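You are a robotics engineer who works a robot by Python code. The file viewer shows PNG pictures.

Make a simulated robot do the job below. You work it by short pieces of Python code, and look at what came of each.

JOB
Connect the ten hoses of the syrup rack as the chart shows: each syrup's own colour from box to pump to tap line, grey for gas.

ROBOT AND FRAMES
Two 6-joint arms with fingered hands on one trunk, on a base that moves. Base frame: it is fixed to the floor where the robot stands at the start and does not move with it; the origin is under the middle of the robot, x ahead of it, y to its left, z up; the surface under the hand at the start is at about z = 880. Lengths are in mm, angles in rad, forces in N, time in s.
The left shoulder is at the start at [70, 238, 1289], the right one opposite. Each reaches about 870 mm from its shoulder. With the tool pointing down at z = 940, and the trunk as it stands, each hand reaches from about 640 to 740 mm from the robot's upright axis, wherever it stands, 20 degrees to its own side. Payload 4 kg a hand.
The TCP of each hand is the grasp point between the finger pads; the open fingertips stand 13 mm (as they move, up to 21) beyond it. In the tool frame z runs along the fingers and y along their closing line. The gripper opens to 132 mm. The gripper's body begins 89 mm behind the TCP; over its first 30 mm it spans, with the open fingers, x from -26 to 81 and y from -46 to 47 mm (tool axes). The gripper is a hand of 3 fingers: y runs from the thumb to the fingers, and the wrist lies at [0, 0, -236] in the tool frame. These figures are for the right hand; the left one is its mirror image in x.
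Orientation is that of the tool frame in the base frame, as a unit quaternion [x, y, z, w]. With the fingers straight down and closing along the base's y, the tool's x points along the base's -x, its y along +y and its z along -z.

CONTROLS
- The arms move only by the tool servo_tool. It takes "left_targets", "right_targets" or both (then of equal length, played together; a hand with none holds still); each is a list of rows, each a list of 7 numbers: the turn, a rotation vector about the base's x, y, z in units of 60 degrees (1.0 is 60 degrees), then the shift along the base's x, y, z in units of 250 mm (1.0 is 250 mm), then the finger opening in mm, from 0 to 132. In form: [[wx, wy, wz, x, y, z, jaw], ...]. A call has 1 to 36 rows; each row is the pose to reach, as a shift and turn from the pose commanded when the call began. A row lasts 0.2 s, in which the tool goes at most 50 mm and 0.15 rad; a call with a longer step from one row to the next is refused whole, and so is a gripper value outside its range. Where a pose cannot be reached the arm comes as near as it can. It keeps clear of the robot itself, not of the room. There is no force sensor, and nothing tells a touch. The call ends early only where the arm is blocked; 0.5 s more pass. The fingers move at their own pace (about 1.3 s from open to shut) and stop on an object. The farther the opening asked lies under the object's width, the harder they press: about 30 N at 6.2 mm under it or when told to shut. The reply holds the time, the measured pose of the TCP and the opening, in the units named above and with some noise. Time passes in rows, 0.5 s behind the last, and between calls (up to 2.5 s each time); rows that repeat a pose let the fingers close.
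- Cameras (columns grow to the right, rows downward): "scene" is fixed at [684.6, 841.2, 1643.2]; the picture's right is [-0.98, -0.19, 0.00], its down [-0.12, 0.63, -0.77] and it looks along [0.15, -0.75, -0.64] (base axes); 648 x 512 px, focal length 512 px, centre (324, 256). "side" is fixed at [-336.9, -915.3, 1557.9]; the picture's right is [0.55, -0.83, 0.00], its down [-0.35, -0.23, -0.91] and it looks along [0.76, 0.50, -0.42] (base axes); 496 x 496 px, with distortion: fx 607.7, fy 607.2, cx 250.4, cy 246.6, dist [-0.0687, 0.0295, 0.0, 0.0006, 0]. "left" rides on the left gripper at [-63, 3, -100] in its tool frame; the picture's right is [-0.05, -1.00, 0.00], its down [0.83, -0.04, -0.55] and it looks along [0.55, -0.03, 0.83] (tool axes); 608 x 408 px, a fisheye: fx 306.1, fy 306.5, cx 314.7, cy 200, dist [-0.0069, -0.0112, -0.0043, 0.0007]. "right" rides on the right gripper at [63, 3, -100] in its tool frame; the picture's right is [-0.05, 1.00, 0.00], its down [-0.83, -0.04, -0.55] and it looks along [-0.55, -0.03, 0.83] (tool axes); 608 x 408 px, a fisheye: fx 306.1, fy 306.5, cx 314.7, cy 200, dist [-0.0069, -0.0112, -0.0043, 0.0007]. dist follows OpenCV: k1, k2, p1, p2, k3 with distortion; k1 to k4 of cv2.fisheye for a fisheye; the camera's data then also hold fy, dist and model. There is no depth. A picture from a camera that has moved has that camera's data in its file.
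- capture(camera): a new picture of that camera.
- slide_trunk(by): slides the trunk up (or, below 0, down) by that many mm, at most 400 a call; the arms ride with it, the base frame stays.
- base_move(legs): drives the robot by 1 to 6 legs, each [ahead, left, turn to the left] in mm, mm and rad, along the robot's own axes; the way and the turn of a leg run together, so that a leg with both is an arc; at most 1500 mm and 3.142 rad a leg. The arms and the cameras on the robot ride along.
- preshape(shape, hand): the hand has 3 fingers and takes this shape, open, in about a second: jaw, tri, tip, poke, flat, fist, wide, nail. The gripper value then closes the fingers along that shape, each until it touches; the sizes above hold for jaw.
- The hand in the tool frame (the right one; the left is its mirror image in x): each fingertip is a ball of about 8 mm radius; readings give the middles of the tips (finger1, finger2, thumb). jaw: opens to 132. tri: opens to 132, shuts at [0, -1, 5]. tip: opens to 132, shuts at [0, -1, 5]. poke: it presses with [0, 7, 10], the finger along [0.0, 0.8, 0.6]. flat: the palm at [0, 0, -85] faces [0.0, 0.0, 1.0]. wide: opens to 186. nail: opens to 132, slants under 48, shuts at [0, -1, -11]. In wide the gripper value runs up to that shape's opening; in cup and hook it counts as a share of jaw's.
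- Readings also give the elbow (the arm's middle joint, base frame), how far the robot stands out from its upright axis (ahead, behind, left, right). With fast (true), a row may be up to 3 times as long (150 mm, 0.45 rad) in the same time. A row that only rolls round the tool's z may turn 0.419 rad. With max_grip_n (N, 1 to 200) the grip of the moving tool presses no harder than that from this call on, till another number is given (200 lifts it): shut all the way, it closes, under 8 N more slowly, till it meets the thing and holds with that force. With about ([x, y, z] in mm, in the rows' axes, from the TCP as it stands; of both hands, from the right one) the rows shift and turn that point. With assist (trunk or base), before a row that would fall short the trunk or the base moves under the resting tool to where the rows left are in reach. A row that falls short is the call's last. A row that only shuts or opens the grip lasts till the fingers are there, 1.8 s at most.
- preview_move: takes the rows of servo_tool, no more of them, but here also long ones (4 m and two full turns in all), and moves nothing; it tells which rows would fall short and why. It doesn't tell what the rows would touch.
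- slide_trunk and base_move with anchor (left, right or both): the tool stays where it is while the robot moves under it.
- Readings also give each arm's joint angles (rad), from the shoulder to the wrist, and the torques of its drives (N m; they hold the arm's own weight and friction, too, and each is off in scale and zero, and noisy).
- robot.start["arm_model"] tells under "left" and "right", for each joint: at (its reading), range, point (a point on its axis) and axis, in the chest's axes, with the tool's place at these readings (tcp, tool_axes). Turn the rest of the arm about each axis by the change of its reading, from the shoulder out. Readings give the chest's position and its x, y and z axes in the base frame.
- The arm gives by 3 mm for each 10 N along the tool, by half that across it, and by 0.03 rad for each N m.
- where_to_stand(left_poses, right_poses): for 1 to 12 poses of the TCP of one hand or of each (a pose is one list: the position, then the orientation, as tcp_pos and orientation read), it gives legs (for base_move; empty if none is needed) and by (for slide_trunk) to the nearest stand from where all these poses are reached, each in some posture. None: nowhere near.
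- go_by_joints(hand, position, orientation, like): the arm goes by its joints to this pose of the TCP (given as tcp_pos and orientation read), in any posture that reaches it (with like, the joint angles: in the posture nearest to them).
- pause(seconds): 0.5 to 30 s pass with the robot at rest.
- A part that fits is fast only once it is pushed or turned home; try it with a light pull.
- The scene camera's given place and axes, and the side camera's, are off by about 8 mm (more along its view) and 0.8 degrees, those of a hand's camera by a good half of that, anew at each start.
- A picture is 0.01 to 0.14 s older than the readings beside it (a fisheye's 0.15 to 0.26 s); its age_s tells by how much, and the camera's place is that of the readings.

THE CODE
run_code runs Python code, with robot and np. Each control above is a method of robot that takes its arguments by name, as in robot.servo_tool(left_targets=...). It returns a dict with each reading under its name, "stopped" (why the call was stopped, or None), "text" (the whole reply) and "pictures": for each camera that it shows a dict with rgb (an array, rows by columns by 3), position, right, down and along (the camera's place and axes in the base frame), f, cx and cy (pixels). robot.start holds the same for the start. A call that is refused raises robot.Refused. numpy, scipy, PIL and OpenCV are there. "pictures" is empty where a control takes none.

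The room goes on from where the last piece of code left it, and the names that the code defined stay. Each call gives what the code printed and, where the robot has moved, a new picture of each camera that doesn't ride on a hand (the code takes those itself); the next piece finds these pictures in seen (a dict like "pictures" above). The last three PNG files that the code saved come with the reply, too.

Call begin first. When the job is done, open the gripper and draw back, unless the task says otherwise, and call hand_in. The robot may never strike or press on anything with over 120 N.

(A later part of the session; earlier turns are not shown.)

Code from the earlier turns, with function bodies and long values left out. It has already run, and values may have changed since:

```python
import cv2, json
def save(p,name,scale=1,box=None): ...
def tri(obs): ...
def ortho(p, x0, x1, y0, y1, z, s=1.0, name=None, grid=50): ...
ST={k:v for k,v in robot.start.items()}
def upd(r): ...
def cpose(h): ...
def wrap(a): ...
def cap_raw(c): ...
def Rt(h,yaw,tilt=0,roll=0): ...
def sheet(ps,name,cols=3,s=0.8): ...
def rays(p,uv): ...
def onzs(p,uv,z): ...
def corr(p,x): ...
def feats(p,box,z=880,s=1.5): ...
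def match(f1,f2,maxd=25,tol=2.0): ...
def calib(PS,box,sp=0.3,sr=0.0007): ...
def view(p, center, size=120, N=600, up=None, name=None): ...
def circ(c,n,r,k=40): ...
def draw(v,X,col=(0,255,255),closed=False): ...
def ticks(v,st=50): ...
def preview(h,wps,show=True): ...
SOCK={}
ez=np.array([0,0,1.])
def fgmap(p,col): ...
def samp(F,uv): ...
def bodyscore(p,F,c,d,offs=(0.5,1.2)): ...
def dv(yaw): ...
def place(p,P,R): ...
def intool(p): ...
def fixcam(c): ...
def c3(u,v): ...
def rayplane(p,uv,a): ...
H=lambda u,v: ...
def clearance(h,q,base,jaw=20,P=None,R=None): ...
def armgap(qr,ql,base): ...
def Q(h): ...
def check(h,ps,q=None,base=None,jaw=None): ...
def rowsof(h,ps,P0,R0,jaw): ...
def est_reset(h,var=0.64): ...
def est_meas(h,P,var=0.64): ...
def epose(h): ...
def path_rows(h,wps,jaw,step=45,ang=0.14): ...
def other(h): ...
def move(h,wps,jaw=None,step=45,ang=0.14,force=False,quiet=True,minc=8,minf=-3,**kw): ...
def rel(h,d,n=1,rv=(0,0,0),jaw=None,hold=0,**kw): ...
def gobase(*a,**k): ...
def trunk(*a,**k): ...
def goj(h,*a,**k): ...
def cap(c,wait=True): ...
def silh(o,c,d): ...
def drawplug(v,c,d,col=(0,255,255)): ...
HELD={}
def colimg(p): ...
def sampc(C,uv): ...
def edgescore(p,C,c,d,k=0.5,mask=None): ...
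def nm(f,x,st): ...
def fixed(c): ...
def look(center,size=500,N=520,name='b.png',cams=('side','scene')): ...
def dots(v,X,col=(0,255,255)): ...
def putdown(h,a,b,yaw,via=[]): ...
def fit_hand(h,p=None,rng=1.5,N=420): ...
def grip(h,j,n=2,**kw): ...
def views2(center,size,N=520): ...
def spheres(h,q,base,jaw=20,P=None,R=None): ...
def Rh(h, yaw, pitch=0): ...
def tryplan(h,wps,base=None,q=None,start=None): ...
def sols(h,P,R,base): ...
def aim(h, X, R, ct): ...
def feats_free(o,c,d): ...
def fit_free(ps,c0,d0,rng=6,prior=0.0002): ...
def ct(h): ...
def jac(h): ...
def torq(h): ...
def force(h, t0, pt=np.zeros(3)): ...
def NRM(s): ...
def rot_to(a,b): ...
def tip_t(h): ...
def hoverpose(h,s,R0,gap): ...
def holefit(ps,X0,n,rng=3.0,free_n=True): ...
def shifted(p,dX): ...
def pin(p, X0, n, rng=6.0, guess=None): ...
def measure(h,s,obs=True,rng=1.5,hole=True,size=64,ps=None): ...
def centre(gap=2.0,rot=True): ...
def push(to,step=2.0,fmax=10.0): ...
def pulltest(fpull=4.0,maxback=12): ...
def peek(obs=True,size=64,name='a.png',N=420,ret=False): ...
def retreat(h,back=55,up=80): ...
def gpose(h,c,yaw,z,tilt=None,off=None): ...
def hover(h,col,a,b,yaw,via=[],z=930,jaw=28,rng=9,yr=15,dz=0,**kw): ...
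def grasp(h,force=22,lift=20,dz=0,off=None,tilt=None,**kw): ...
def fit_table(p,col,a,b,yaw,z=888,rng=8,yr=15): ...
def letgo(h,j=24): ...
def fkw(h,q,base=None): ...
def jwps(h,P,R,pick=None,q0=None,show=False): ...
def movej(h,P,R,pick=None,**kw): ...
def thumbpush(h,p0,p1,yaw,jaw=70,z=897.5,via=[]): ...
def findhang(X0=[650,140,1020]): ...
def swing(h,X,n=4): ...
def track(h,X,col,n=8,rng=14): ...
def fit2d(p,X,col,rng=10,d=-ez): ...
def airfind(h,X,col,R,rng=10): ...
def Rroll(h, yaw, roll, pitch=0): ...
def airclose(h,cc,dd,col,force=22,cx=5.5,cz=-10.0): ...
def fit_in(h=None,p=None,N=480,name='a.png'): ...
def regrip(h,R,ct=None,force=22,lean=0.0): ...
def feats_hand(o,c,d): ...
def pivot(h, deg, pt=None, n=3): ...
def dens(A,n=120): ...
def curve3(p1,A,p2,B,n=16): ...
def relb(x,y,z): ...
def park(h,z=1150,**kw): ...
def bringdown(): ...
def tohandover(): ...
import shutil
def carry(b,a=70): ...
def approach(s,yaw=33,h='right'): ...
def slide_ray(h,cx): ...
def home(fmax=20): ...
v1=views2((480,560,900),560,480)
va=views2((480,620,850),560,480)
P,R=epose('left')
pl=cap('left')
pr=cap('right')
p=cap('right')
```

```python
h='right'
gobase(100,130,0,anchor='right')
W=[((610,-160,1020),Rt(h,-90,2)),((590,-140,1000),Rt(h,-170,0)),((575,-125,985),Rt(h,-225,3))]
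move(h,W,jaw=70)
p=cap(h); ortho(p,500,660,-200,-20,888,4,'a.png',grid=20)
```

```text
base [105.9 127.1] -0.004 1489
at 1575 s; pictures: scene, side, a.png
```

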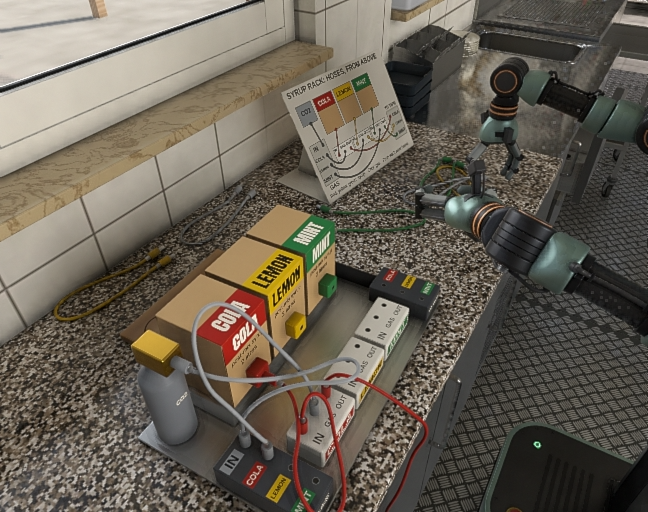

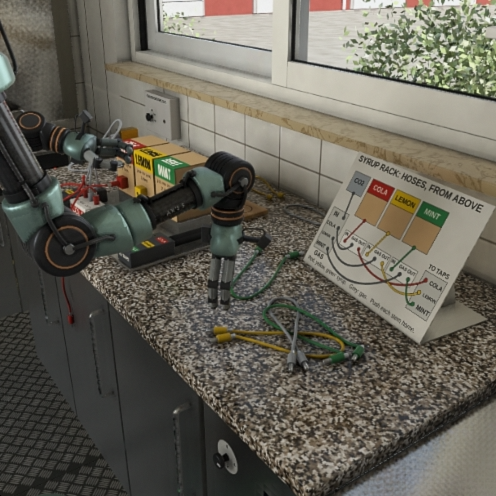

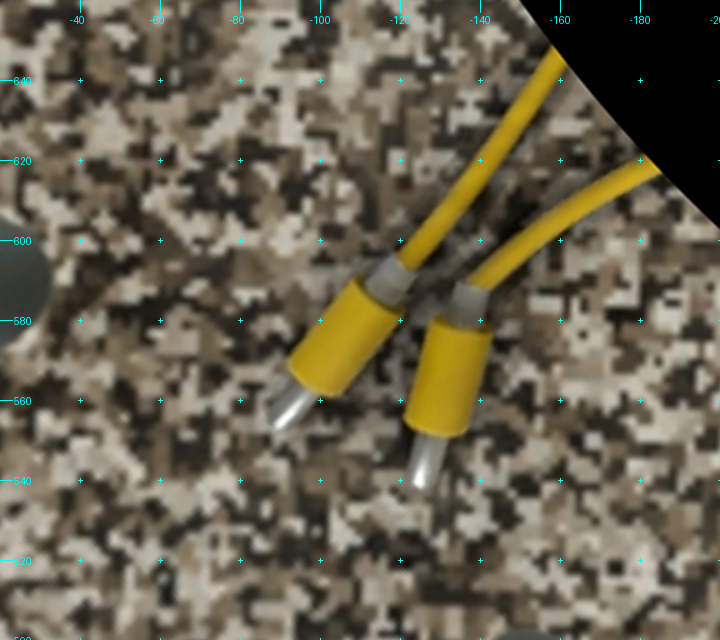

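```python
thumbpush(h,(616,-151),(640,-105),-225)
move(h,[((575,-125,985),Rt(h,-200,3))],jaw=70)
p=cap(h); ortho(p,500,700,-200,0,888,3.5,'a.png',grid=20)
```

```text
Fz [ 0.6 -0.1 -0.7] 896.3999999999999
at 1584 s; pictures: scene, side, a.png
```

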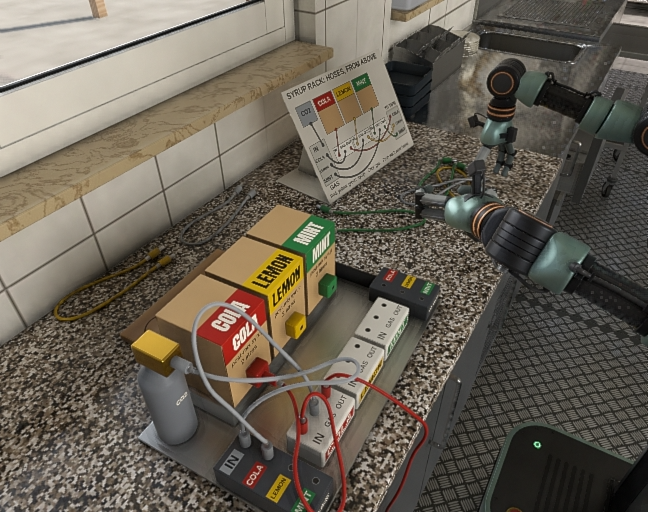

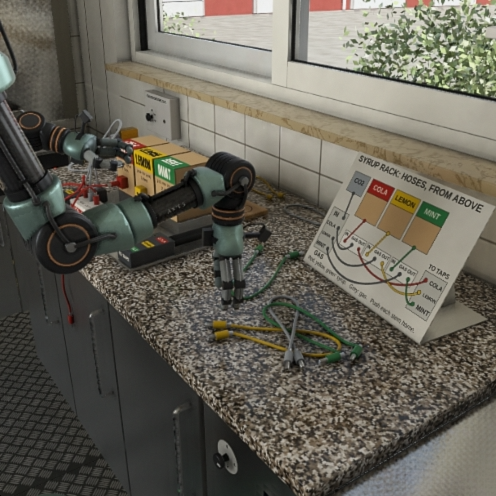

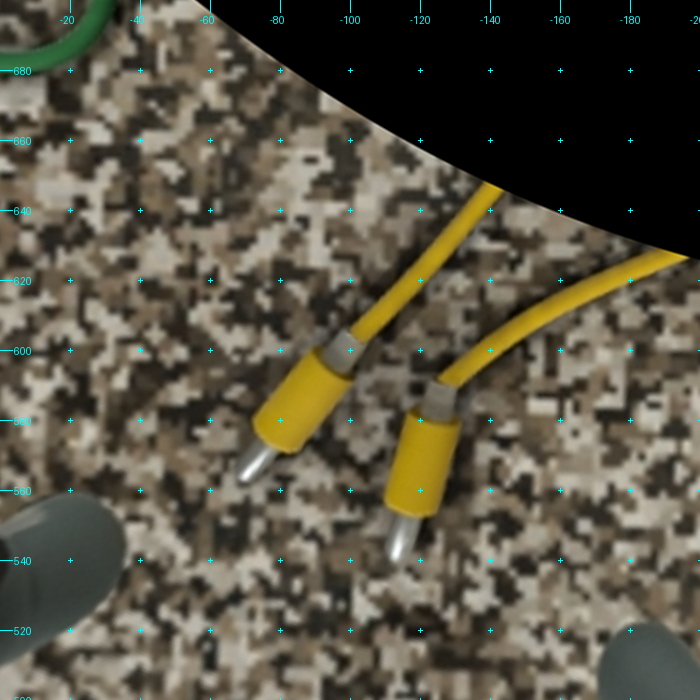

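```python
thumbpush(h,(593,-111),(627,-62),-215)
move(h,[((575,-120,985),Rt(h,-200,3))],jaw=70)
p=cap(h); ortho(p,500,700,-200,0,888,3.5,'a.png',grid=20)
```

```text
Fz [ 0.2 -0.  -0. ] 896.5999999999999
at 1592 s; pictures: scene, side, a.png
```

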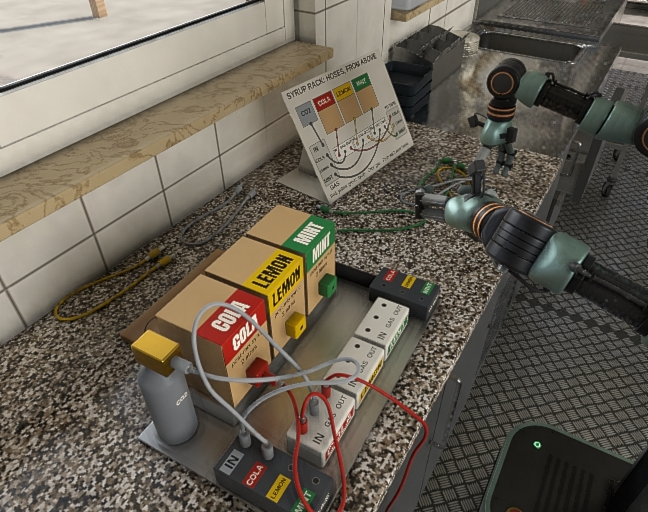

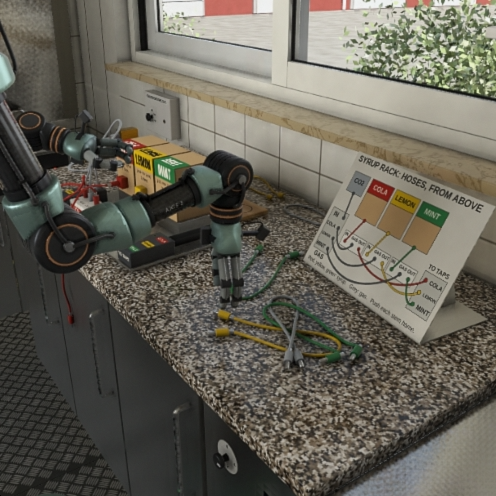

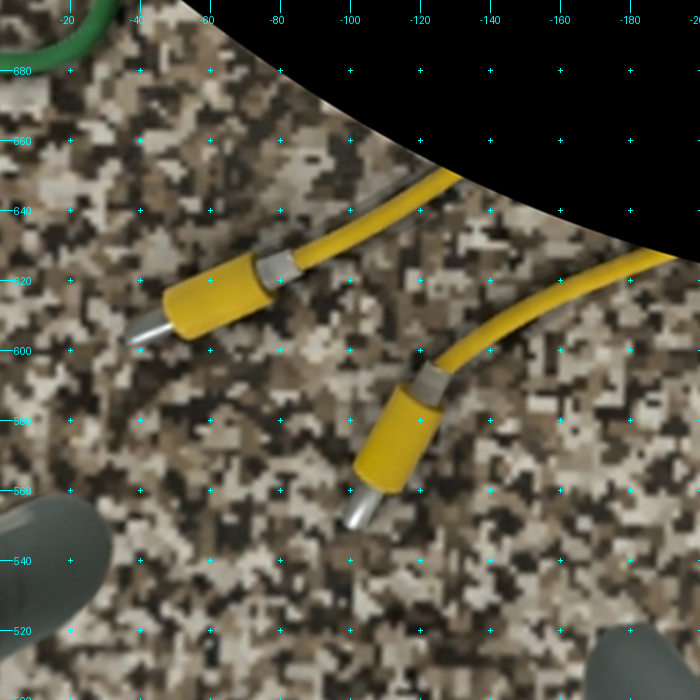

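```python
v=hover(h,'y',575,-114,-208,rng=4,yr=8,jaw=26)
im=grasp(h,dz=-2.6,off=7.5,minf=-8); sheet([im],'a.png',1,1)
```

```text
plug [ 575.9 -115.4  888. ] yaw -209.8 score 0.75
plug [ 576.4 -114.7  888. ] yaw -209.9 score 0.72
plug [ 576.2 -115.   888. ] yaw -209.8 score 0.73
corr [ 0.1 -0.3 -0.1] c_t [-7.4  0.3 -9.8]
right held c [-7.9 -0.5 -9.7] yaw 0.3 pitch 4.1 shift [ 0.5 -0.8 -0.1 -1. ] score 0.52 y [8.8, 13.8, -14.1]
at 1601 s; pictures: scene, side, a.png
```

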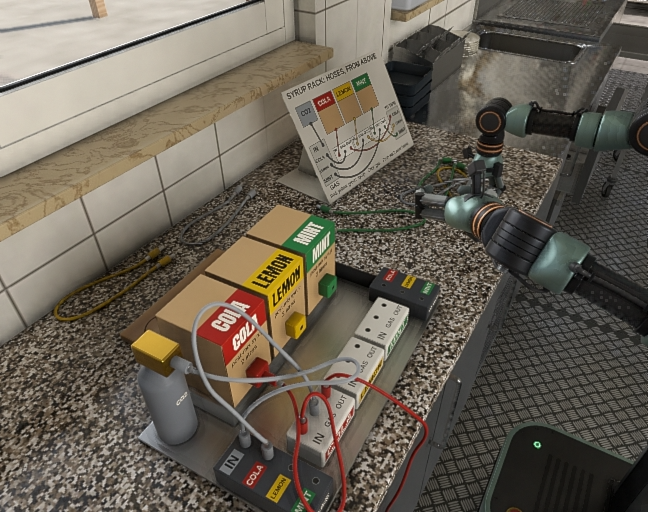

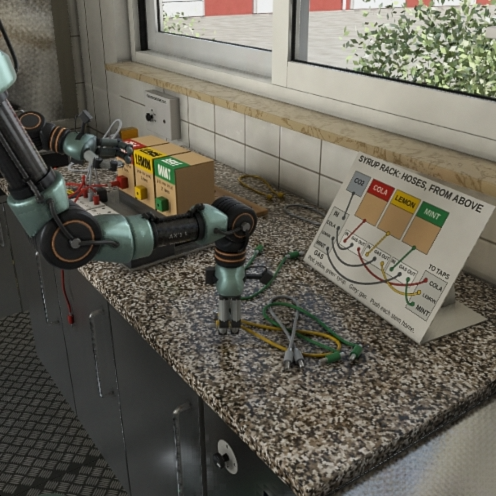

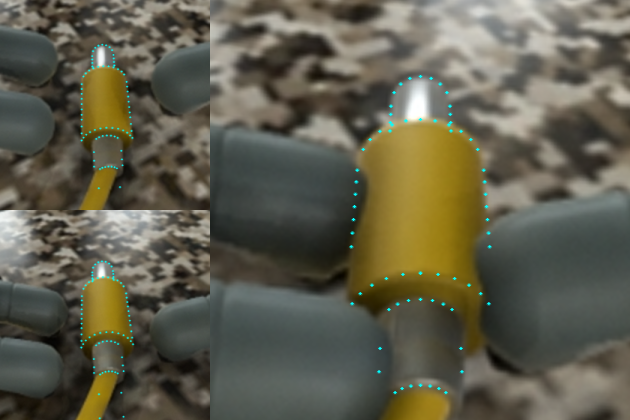

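```python
move(h,[((550,-100,905),Rt(h,-230,3))],step=10)
gobase(95,260,0); v1=views2((640,-100,900),520,520)
gobase(90,380,0); v2=views2((640,-60,900),560,520)
print(cpose(h)[0]); sheet(v1+v2,'a.png',2,1)
```

```text
base [ 94.3 256.6] -0.002 1490
base [ 87.6 382.1] 0.0 1489
[537.4 154.9 904. ]
at 1608 s; pictures: scene, side, a.png
```

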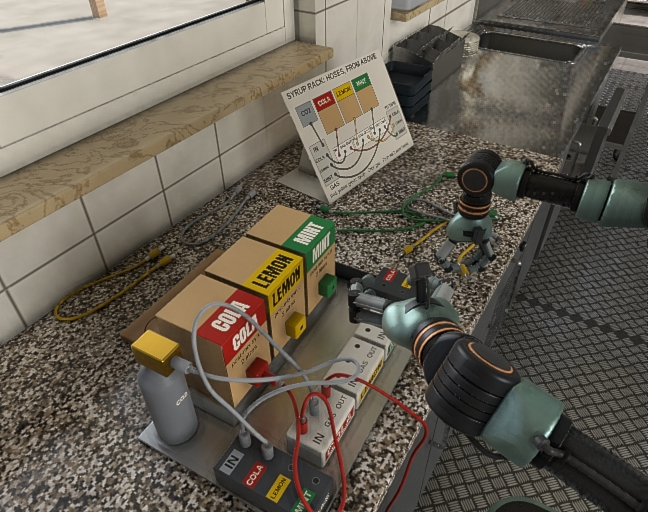

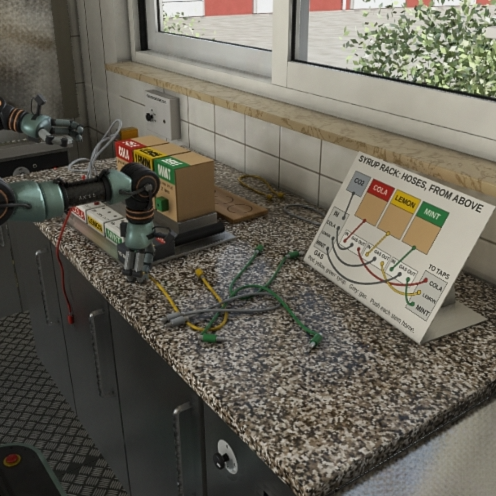

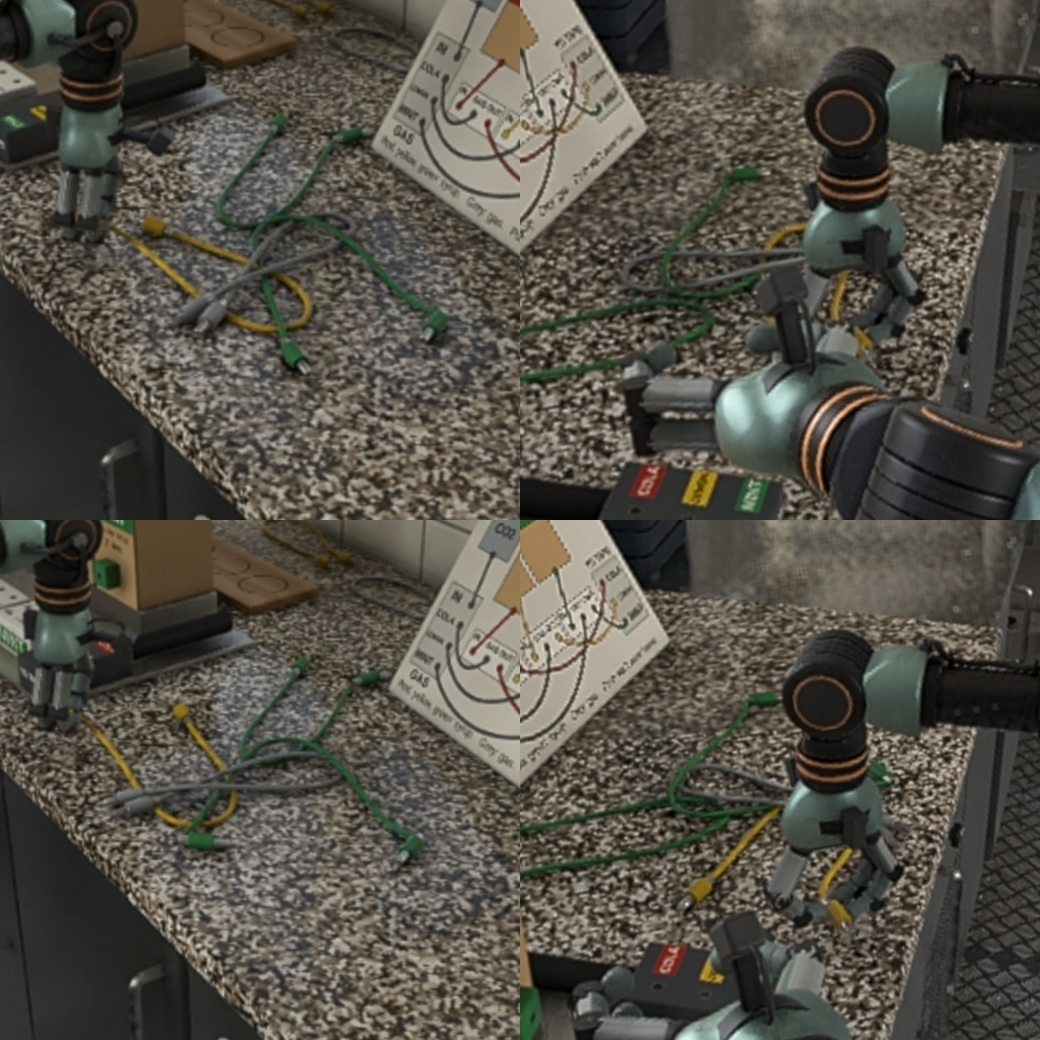

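```python
move(h,[((555,140,960),Rt(h,-215,3)),((580,100,1020),Rt(h,-180,0))],step=12,ang=0.1); v1=views2((620,-20,920),420,520)
move(h,[((620,70,1050),Rt(h,-110,0)),((660,60,1070),Rt(h,-40,10))],step=12,ang=0.12); v2=views2((620,-20,920),420,520)
sheet(v1+v2,'a.png',2,1)
```

```text
at 1619 s; pictures: scene, side, a.png
```

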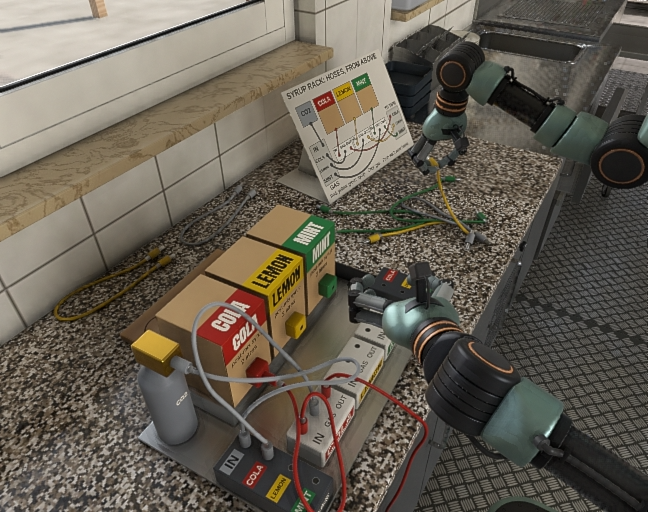

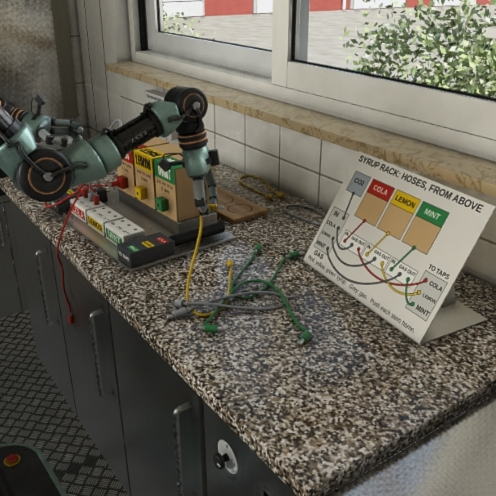

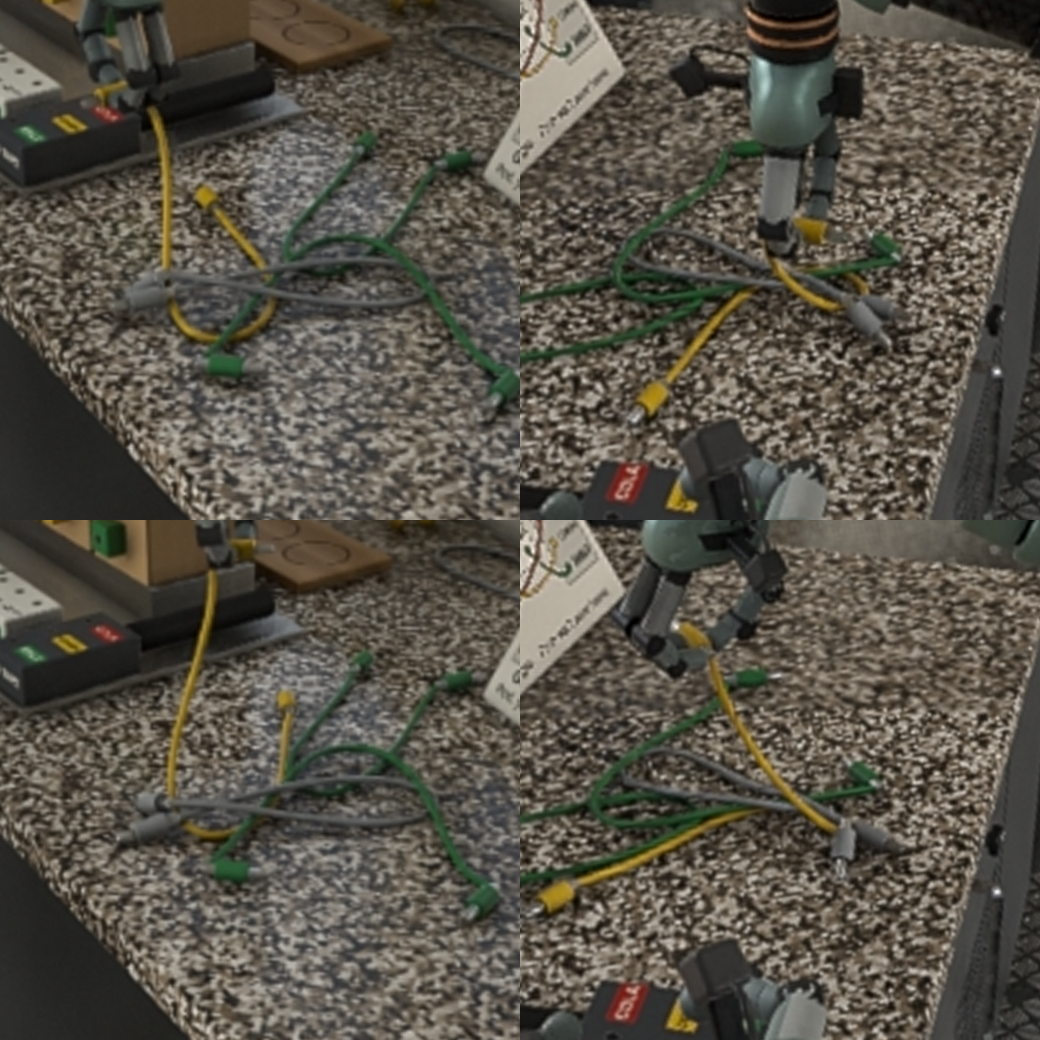

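```python
move(h,[((690,40,1130),Rt(h,5,40)),((710,30,1210),Rt(h,22,70))],step=12,ang=0.1); upd(robot.pause(seconds=1)); v1=views2((640,-20,980),480,520)
move(h,[((720,30,1300),Rt(h,30,88))],step=10,ang=0.1); upd(robot.pause(seconds=1)); v2=views2((640,-20,980),480,520)
sheet(v1+v2,'a.png',2,1)
```

```text
at 1628 s; pictures: scene, side, a.png
```

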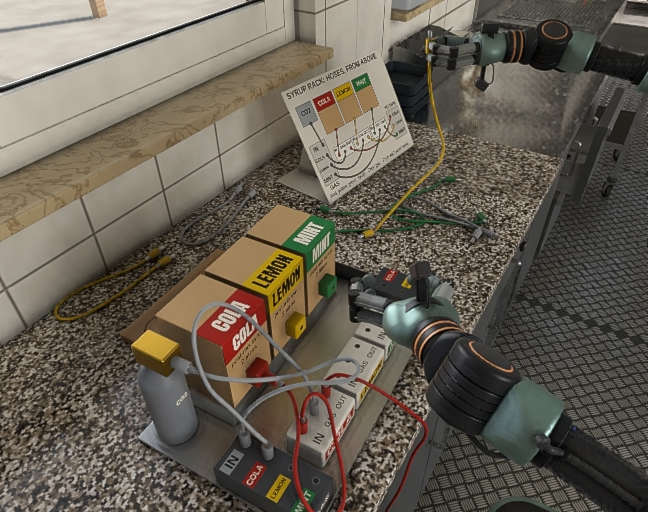

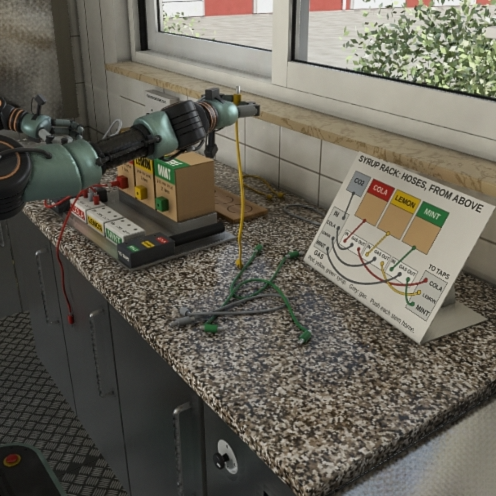

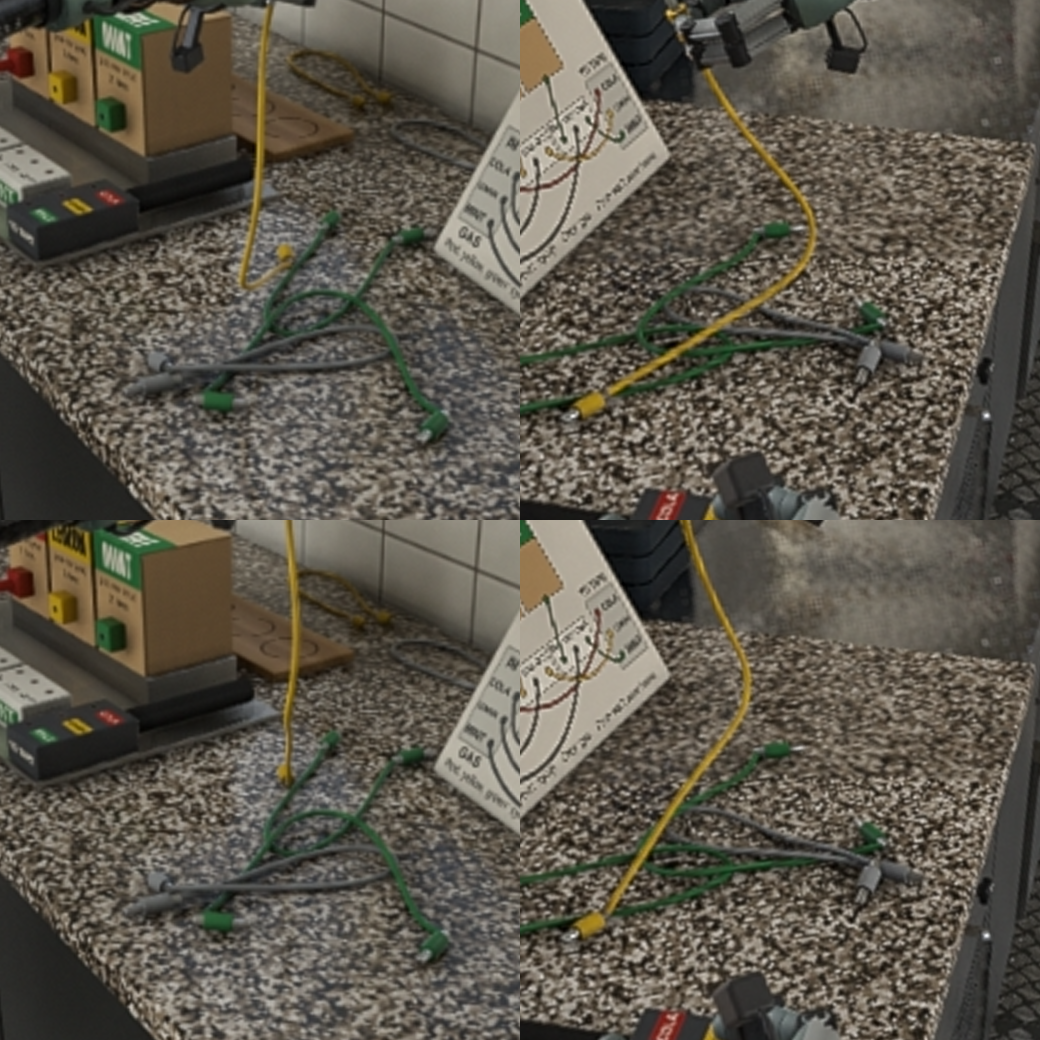

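```python
move(h,[((720,80,1400),Rt(h,45,92)),((690,110,1485),Rt(h,60,92))],step=10,ang=0.08)
gobase(110,150,0,anchor='right')
FV=tohandover()
```

```text
base [106.8 138.6] 0.0 1489
right at [ 650.   135.4 1488.6] err [-0.  -4.6 -1.4] 0.004 gap 7.5 q [0.55, -0.04, 0.0, 2.04, 1.26, -1.38, -2.11] [(286.3, 'counter', 'upper'), (455.0, 'boxes', 'finger')]
at 1667 s; pictures: scene, side, a.png
```

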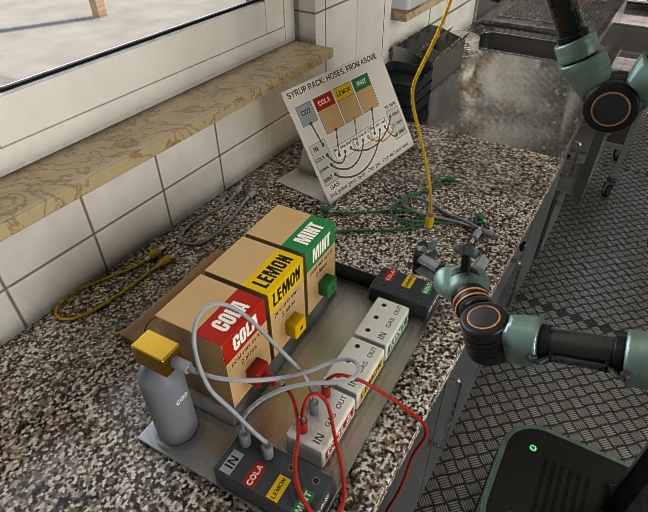

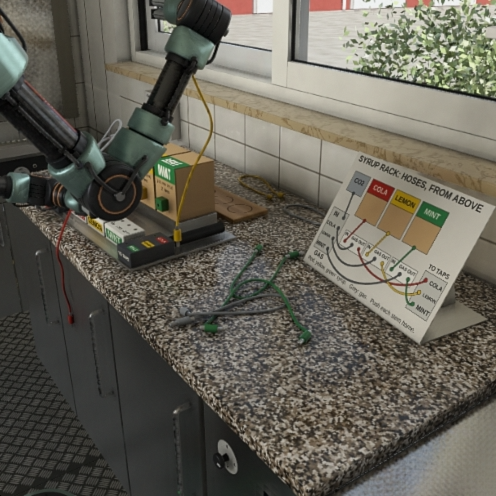

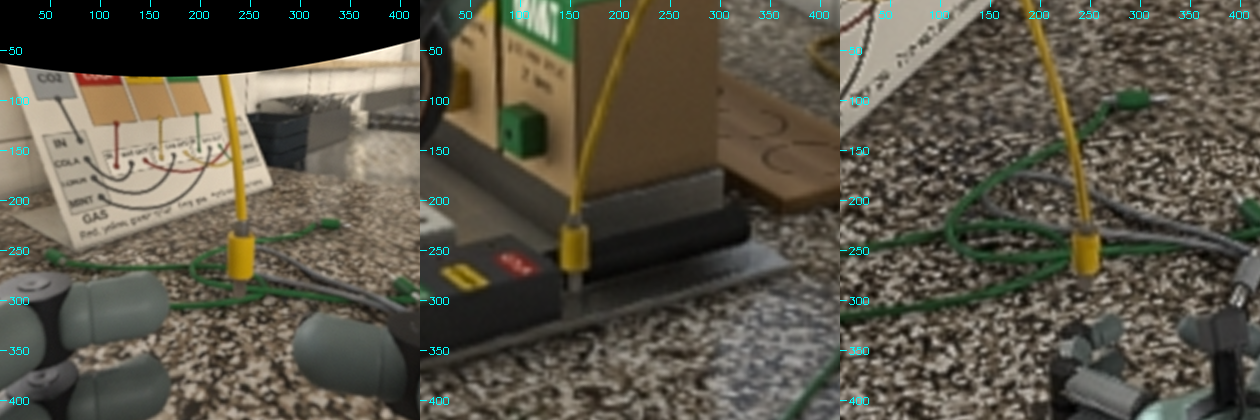

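```python
X,e=tri([(FV[0],(241,257)),(FV[1],(155,248)),(FV[2],(246,254))]); print(X,e)
cc,dd=airfind('left',X+np.array([6,-9,-3]),'y',Rh('left',-55,5))
```

```text
[620.2 151.3 999.2] [array([-0.3,  2.1]), array([ 4.3, -3.8]), array([4.1, 2.2])]
X [626.9 139.7 996.3] [[-0.3, -1.1], [2.4, 1.0], [-0.2, -1.7], [-2.3, 0.6], [-0.0, 1.4]] in tool [ 5.5  0.4 -5.7]
at 1679 s; pictures: scene, side, a.png
```

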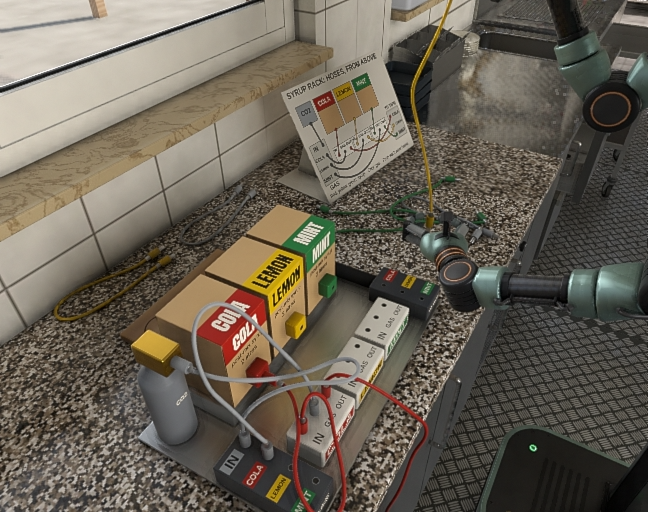

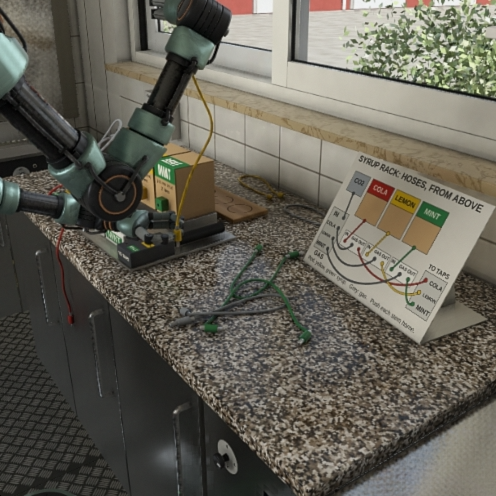

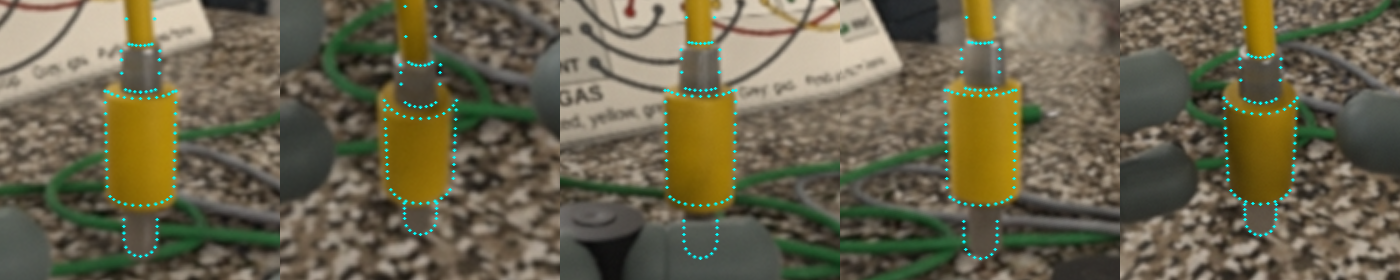

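```python
airclose('left',cc,dd,'y',cx=7.5,cz=-10.3); shutil.copy('b.png','c.png')
if ST['left_finger_gap']>5:
    move('left',[((670,220,1090),Rh('left',-45,5))],step=20,ang=0.1)
    move('right',[((620,60,1410),Rroll('right',60,150)),((590,0,1300),Rroll('right',48,90,10)),((575,10,1180),Rroll('right',42,40,10)),((570,20,1120),Rh('right',40,5))],step=25,ang=0.1)
    sheet(views2((640,130,1200),560,520),'a.png',2,1); sheet([fit_hand('left'),fit_hand('right')],'b.png',2,1)
```

```text
left held c [  6.   -1.1 -10.6] yaw -5.2 pitch 3.3 shift [-1.5 -0.5  5.8  1.7] score 0.49 y [13.2, 12.5, -15.1]
left held c [  6.2  -0.9 -10.7] yaw -3.3 pitch 2.7 shift [ 0.2 -0.  -1.9  0.6] score 0.46 y [10.8, 11.6, -13.0]
left held c [  6.2  -1.1 -10.5] yaw -2.9 pitch 4.0 shift [ 0.   0.3 -0.5 -1.3] score 0.5 y [10.8, 11.6, -13.0]
right held c [-6.7 -0.4 -9.7] yaw 0.6 pitch 4.8 shift [-1.2  0.   0.4 -0.7] score 0.52 y [8.8, 13.8, -14.1]
at 1696 s; pictures: scene, side, c.png, a.png, b.png
```

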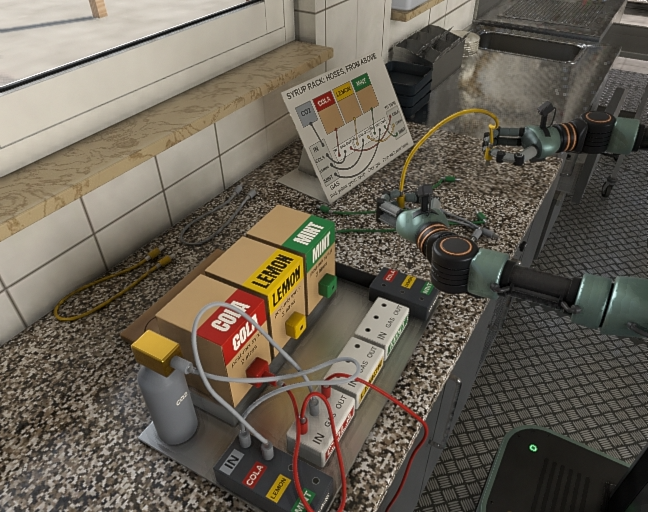

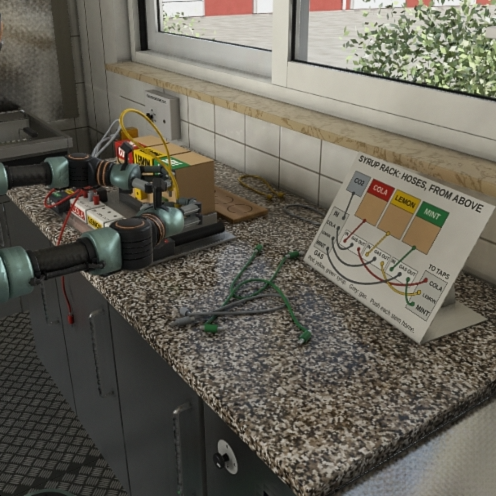

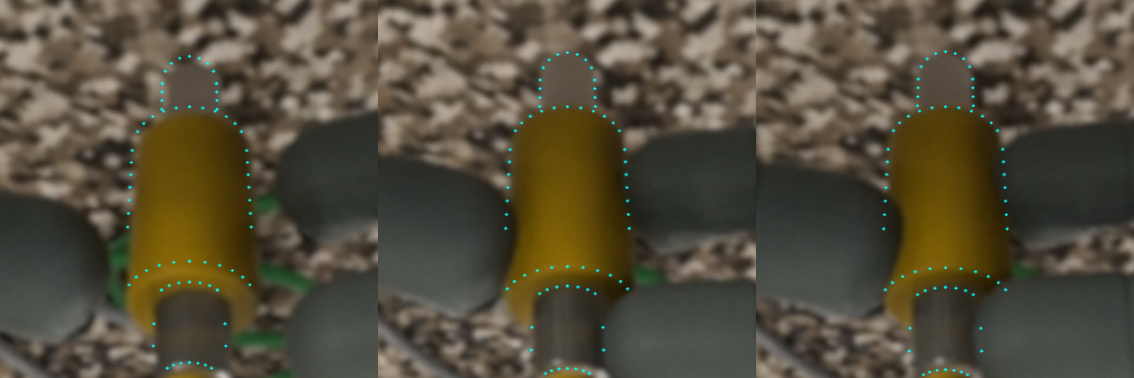

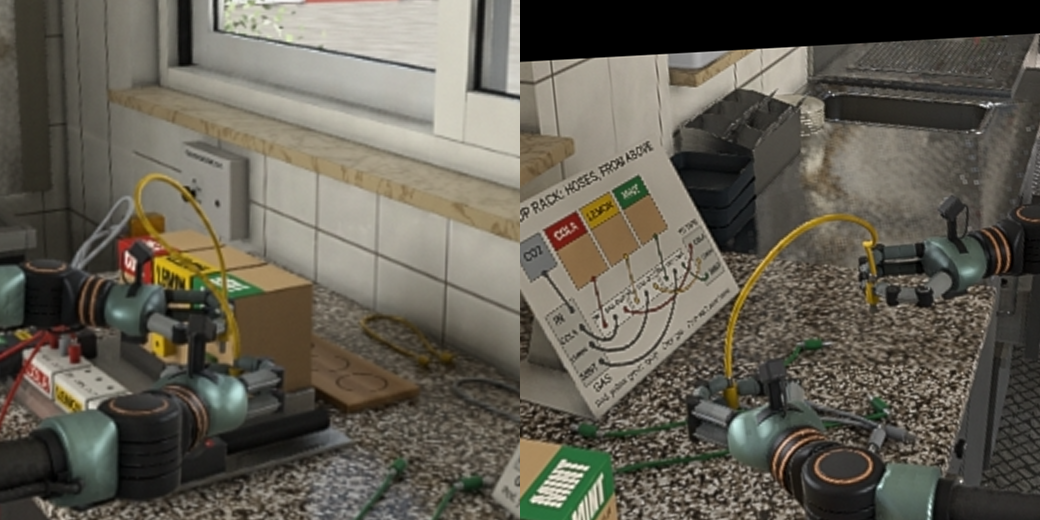

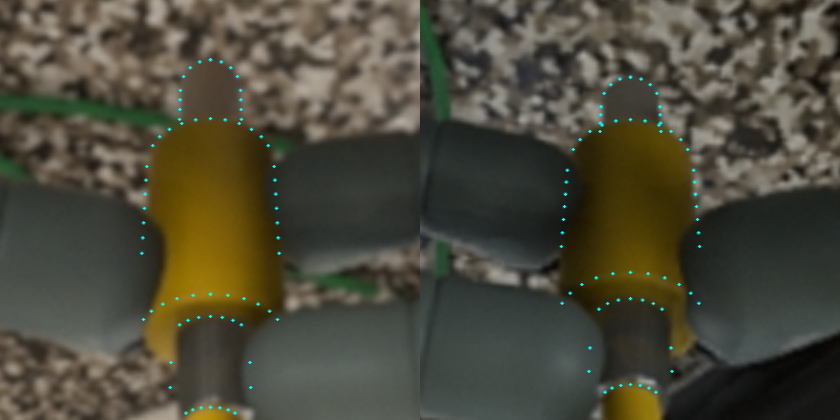

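```python
slide_ray('left',7.4); slide_ray('right',-7.7)
carry(540)
move('right',[((590,390,1020),Rh('right',35,4))],step=20)
move('left',[((530,600,1130),Rh('left',-55,5))],step=20)
gobase(70,640,0,anchor='right')
h='right'
def approach(s,yaw=33,h='right',cx=None,side=110):
    PH,RH=hoverpose(h,s,Rh(h,yaw,5),12); print(PH,RH[:,2]*100)
    move(h,[(PH+[-10,-side,20],RH),(PH+[2,-side*0.65,0],RH)],step=15); move(h,[(PH,RH)],step=8)
    v=fit_hand(h)
    if cx is not None: slide_ray(h,cx)
    measure(h,s,obs=False); pl=cap(other(h))
    sheet([cv2.resize(v['rgb'],(480,480)),view(pl,SOCK[s]+[0,0,20],140,480,up=ez),view(fixed('scene'),SOCK[s]+[0,0,90],460,480,up=ez)],'b.png',3,0.9)
approach('lI',cx=-7.6)
```

```text
c_t [ 7.4 -1.2 -8.9]
c_t [-7.7 -0.5 -8.3]
base [ 73.9 541.3] -0.002 1489
base [ 70.6 641.9] -0.002 1489
[629.1 548.7 982.5] [83.5 54.3 -8.4]
right held c [-7.8 -0.7 -8.2] yaw 0.6 pitch 5.6 shift [ 0.1 -0.2 -0.  -0.7] score 0.46 y [8.8, 13.8, -14.1]
c_t [-7.6 -0.7 -8.4]
pins [([0.2, -0.2, 0.0], np.float64(1.02))]
tip-hole [ 0.7 -0.9 12.3] axis err deg [0.7 0.3 0. ] c_t [-7.6 -0.7 -8.4] d_t [-99.5   1.    9.7]
at 1717 s; pictures: scene, side, a.png, b.png
```

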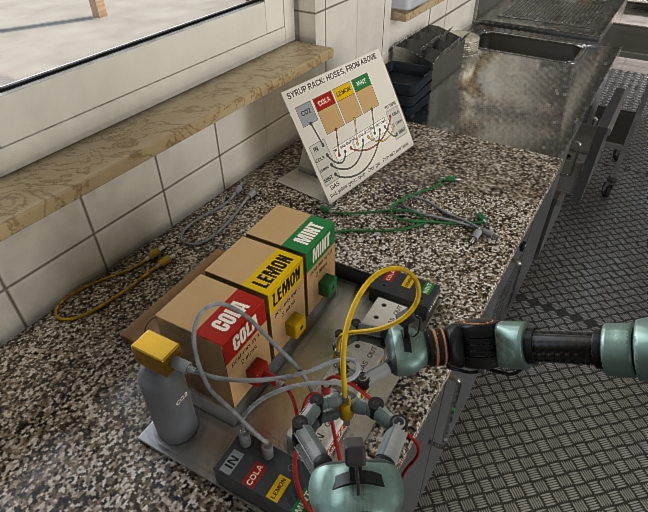

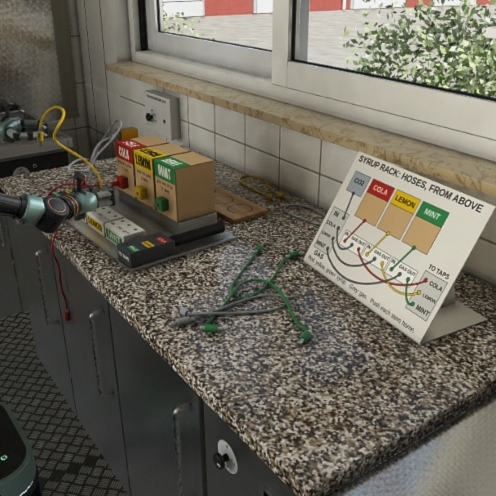

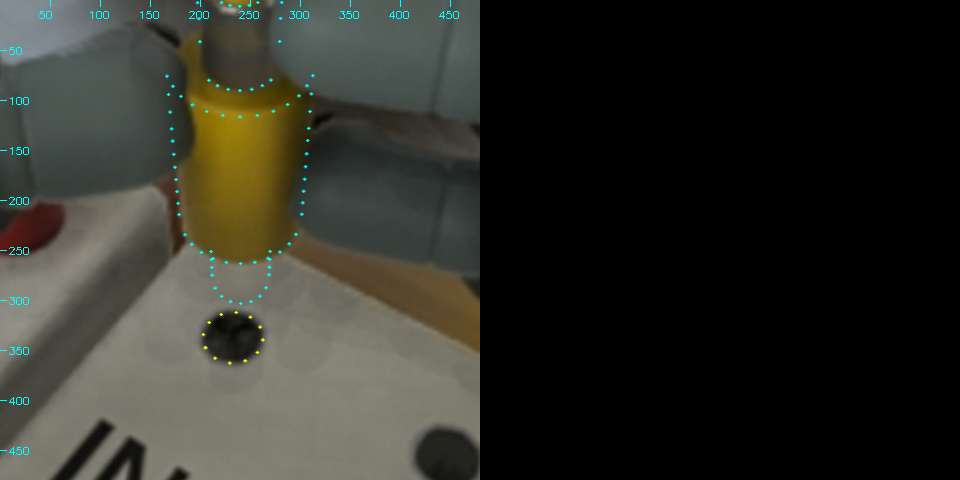

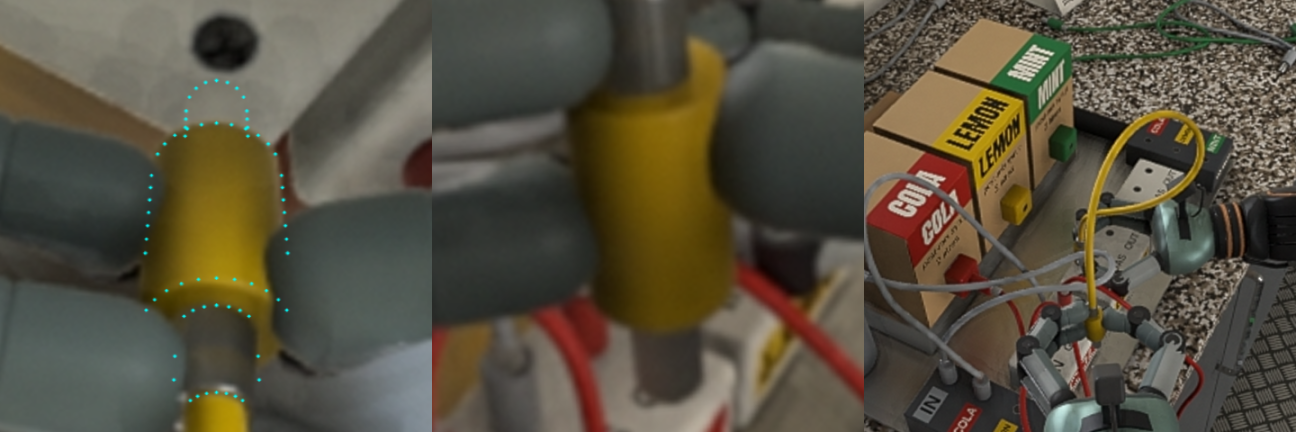

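```python
slide_ray(h,-8.1); measure(h,'lI',obs=False)
centre(3)
push(12,1.5,8)
fit_in();
```

```text
c_t [-8.1 -0.7 -7.8]
pins [([0.2, -0.2, 0.0], np.float64(1.02))]
tip-hole [ 1.3 -0.6 11.7] axis err deg [0.7 0.3 0. ] c_t [-8.1 -0.7 -7.8] d_t [-99.5   1.    9.7]
-1.5/0.2 F-0.6 lat[0, 0, 0] | 0.0/2.1 F-0.2 lat[0, 0, 0] | 1.5/3.4 F-0.4 lat[0, 0, 0] | 3.0/4.0 F0.6 lat[1, 0, 0] | 4.5/4.4 F2.1 lat[2, 0, 0] | 6.0/6.1 F2.3 lat[1, -1, 0] | 7.5/6.5 F4.1 lat[1, -1, 0] | 9.0/8.6 F3.1 lat[1, -1, 0] | 10.5/10.8 F3.4 lat[2, -1, 0] | 12.0/10.9 F6.0 lat[3, -1, 0]
depth 10.2 lean away 2.3 left -0.8 off 0.1 0.4 score 0.55 c_t [-8.9 -0.7 -6.7] d_t [-99.8   0.1   5.7]
at 1727 s; pictures: scene, side, a.png
```

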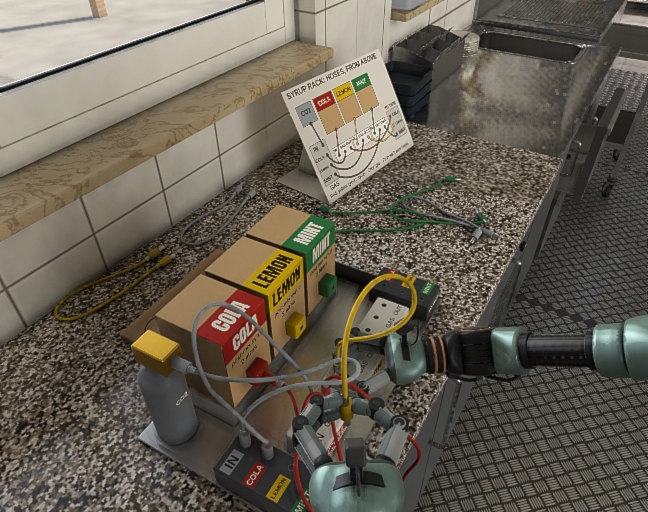

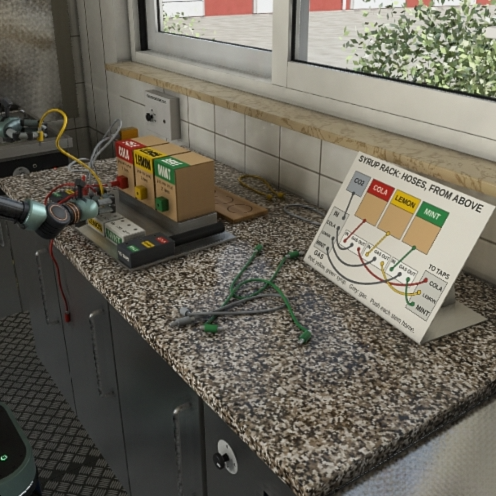

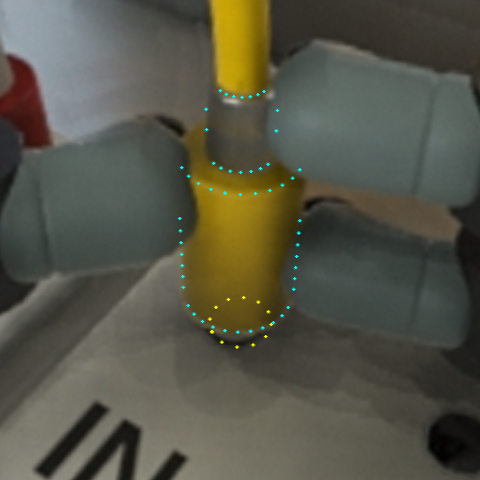

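```python
rel(h,-cpose(h)[1][:,2]*0.8)
push(29,1.5,20); v1=fit_in(name=None); pulltest(4,18); v2=fit_in(name=None); sheet([v1,v2],'a.png',2,1)
```

```text
13.5/12.6 F6.4 lat[1, -2, 0] | 15.0/13.0 F9.1 lat[2, -1, 0] | 16.5/13.8 F11.6 lat[4, 0, 0] | 18.0/14.3 F12.2 lat[2, -1, 0] | 19.5/15.0 F13.5 lat[2, -1, 0] | 21.0/17.8 F10.1 lat[2, -2, 0] | 22.5/18.0 F11.2 lat[2, -1, 0] | 24.0/18.2 F14.5 lat[4, 0, 0] | 25.5/18.3 F16.4 lat[4, 0, 0] | 27.0/18.5 F18.3 lat[5, 0, 0] | 28.5/18.7 F22.9 lat[6, 1, 0]
depth 15.6 lean away -0.8 left 0.3 off -0.0 0.3 score 0.54 c_t [-6.2 -0.7 -8.5] d_t [-99.5   1.1  10.2]
pull 26.5/18.6 F20.2 | 24.5/18.5 F15.5 | 22.5/18.4 F11.6 | 20.5/18.2 F7.4 | 18.5/18.9 F2.8 | 17.5/18.7 F1.5 | 16.5/18.7 F-0.1 | 15.5/18.5 F-1.6 | 14.5/17.6 F-6.5
depth 15.7 lean away -1.1 left 0.5 off -0.1 0.2 score 0.53 c_t [-8.  -0.5 -7.4] d_t [-99.3   1.9  11.6]
at 1740 s; pictures: scene, side, a.png
```

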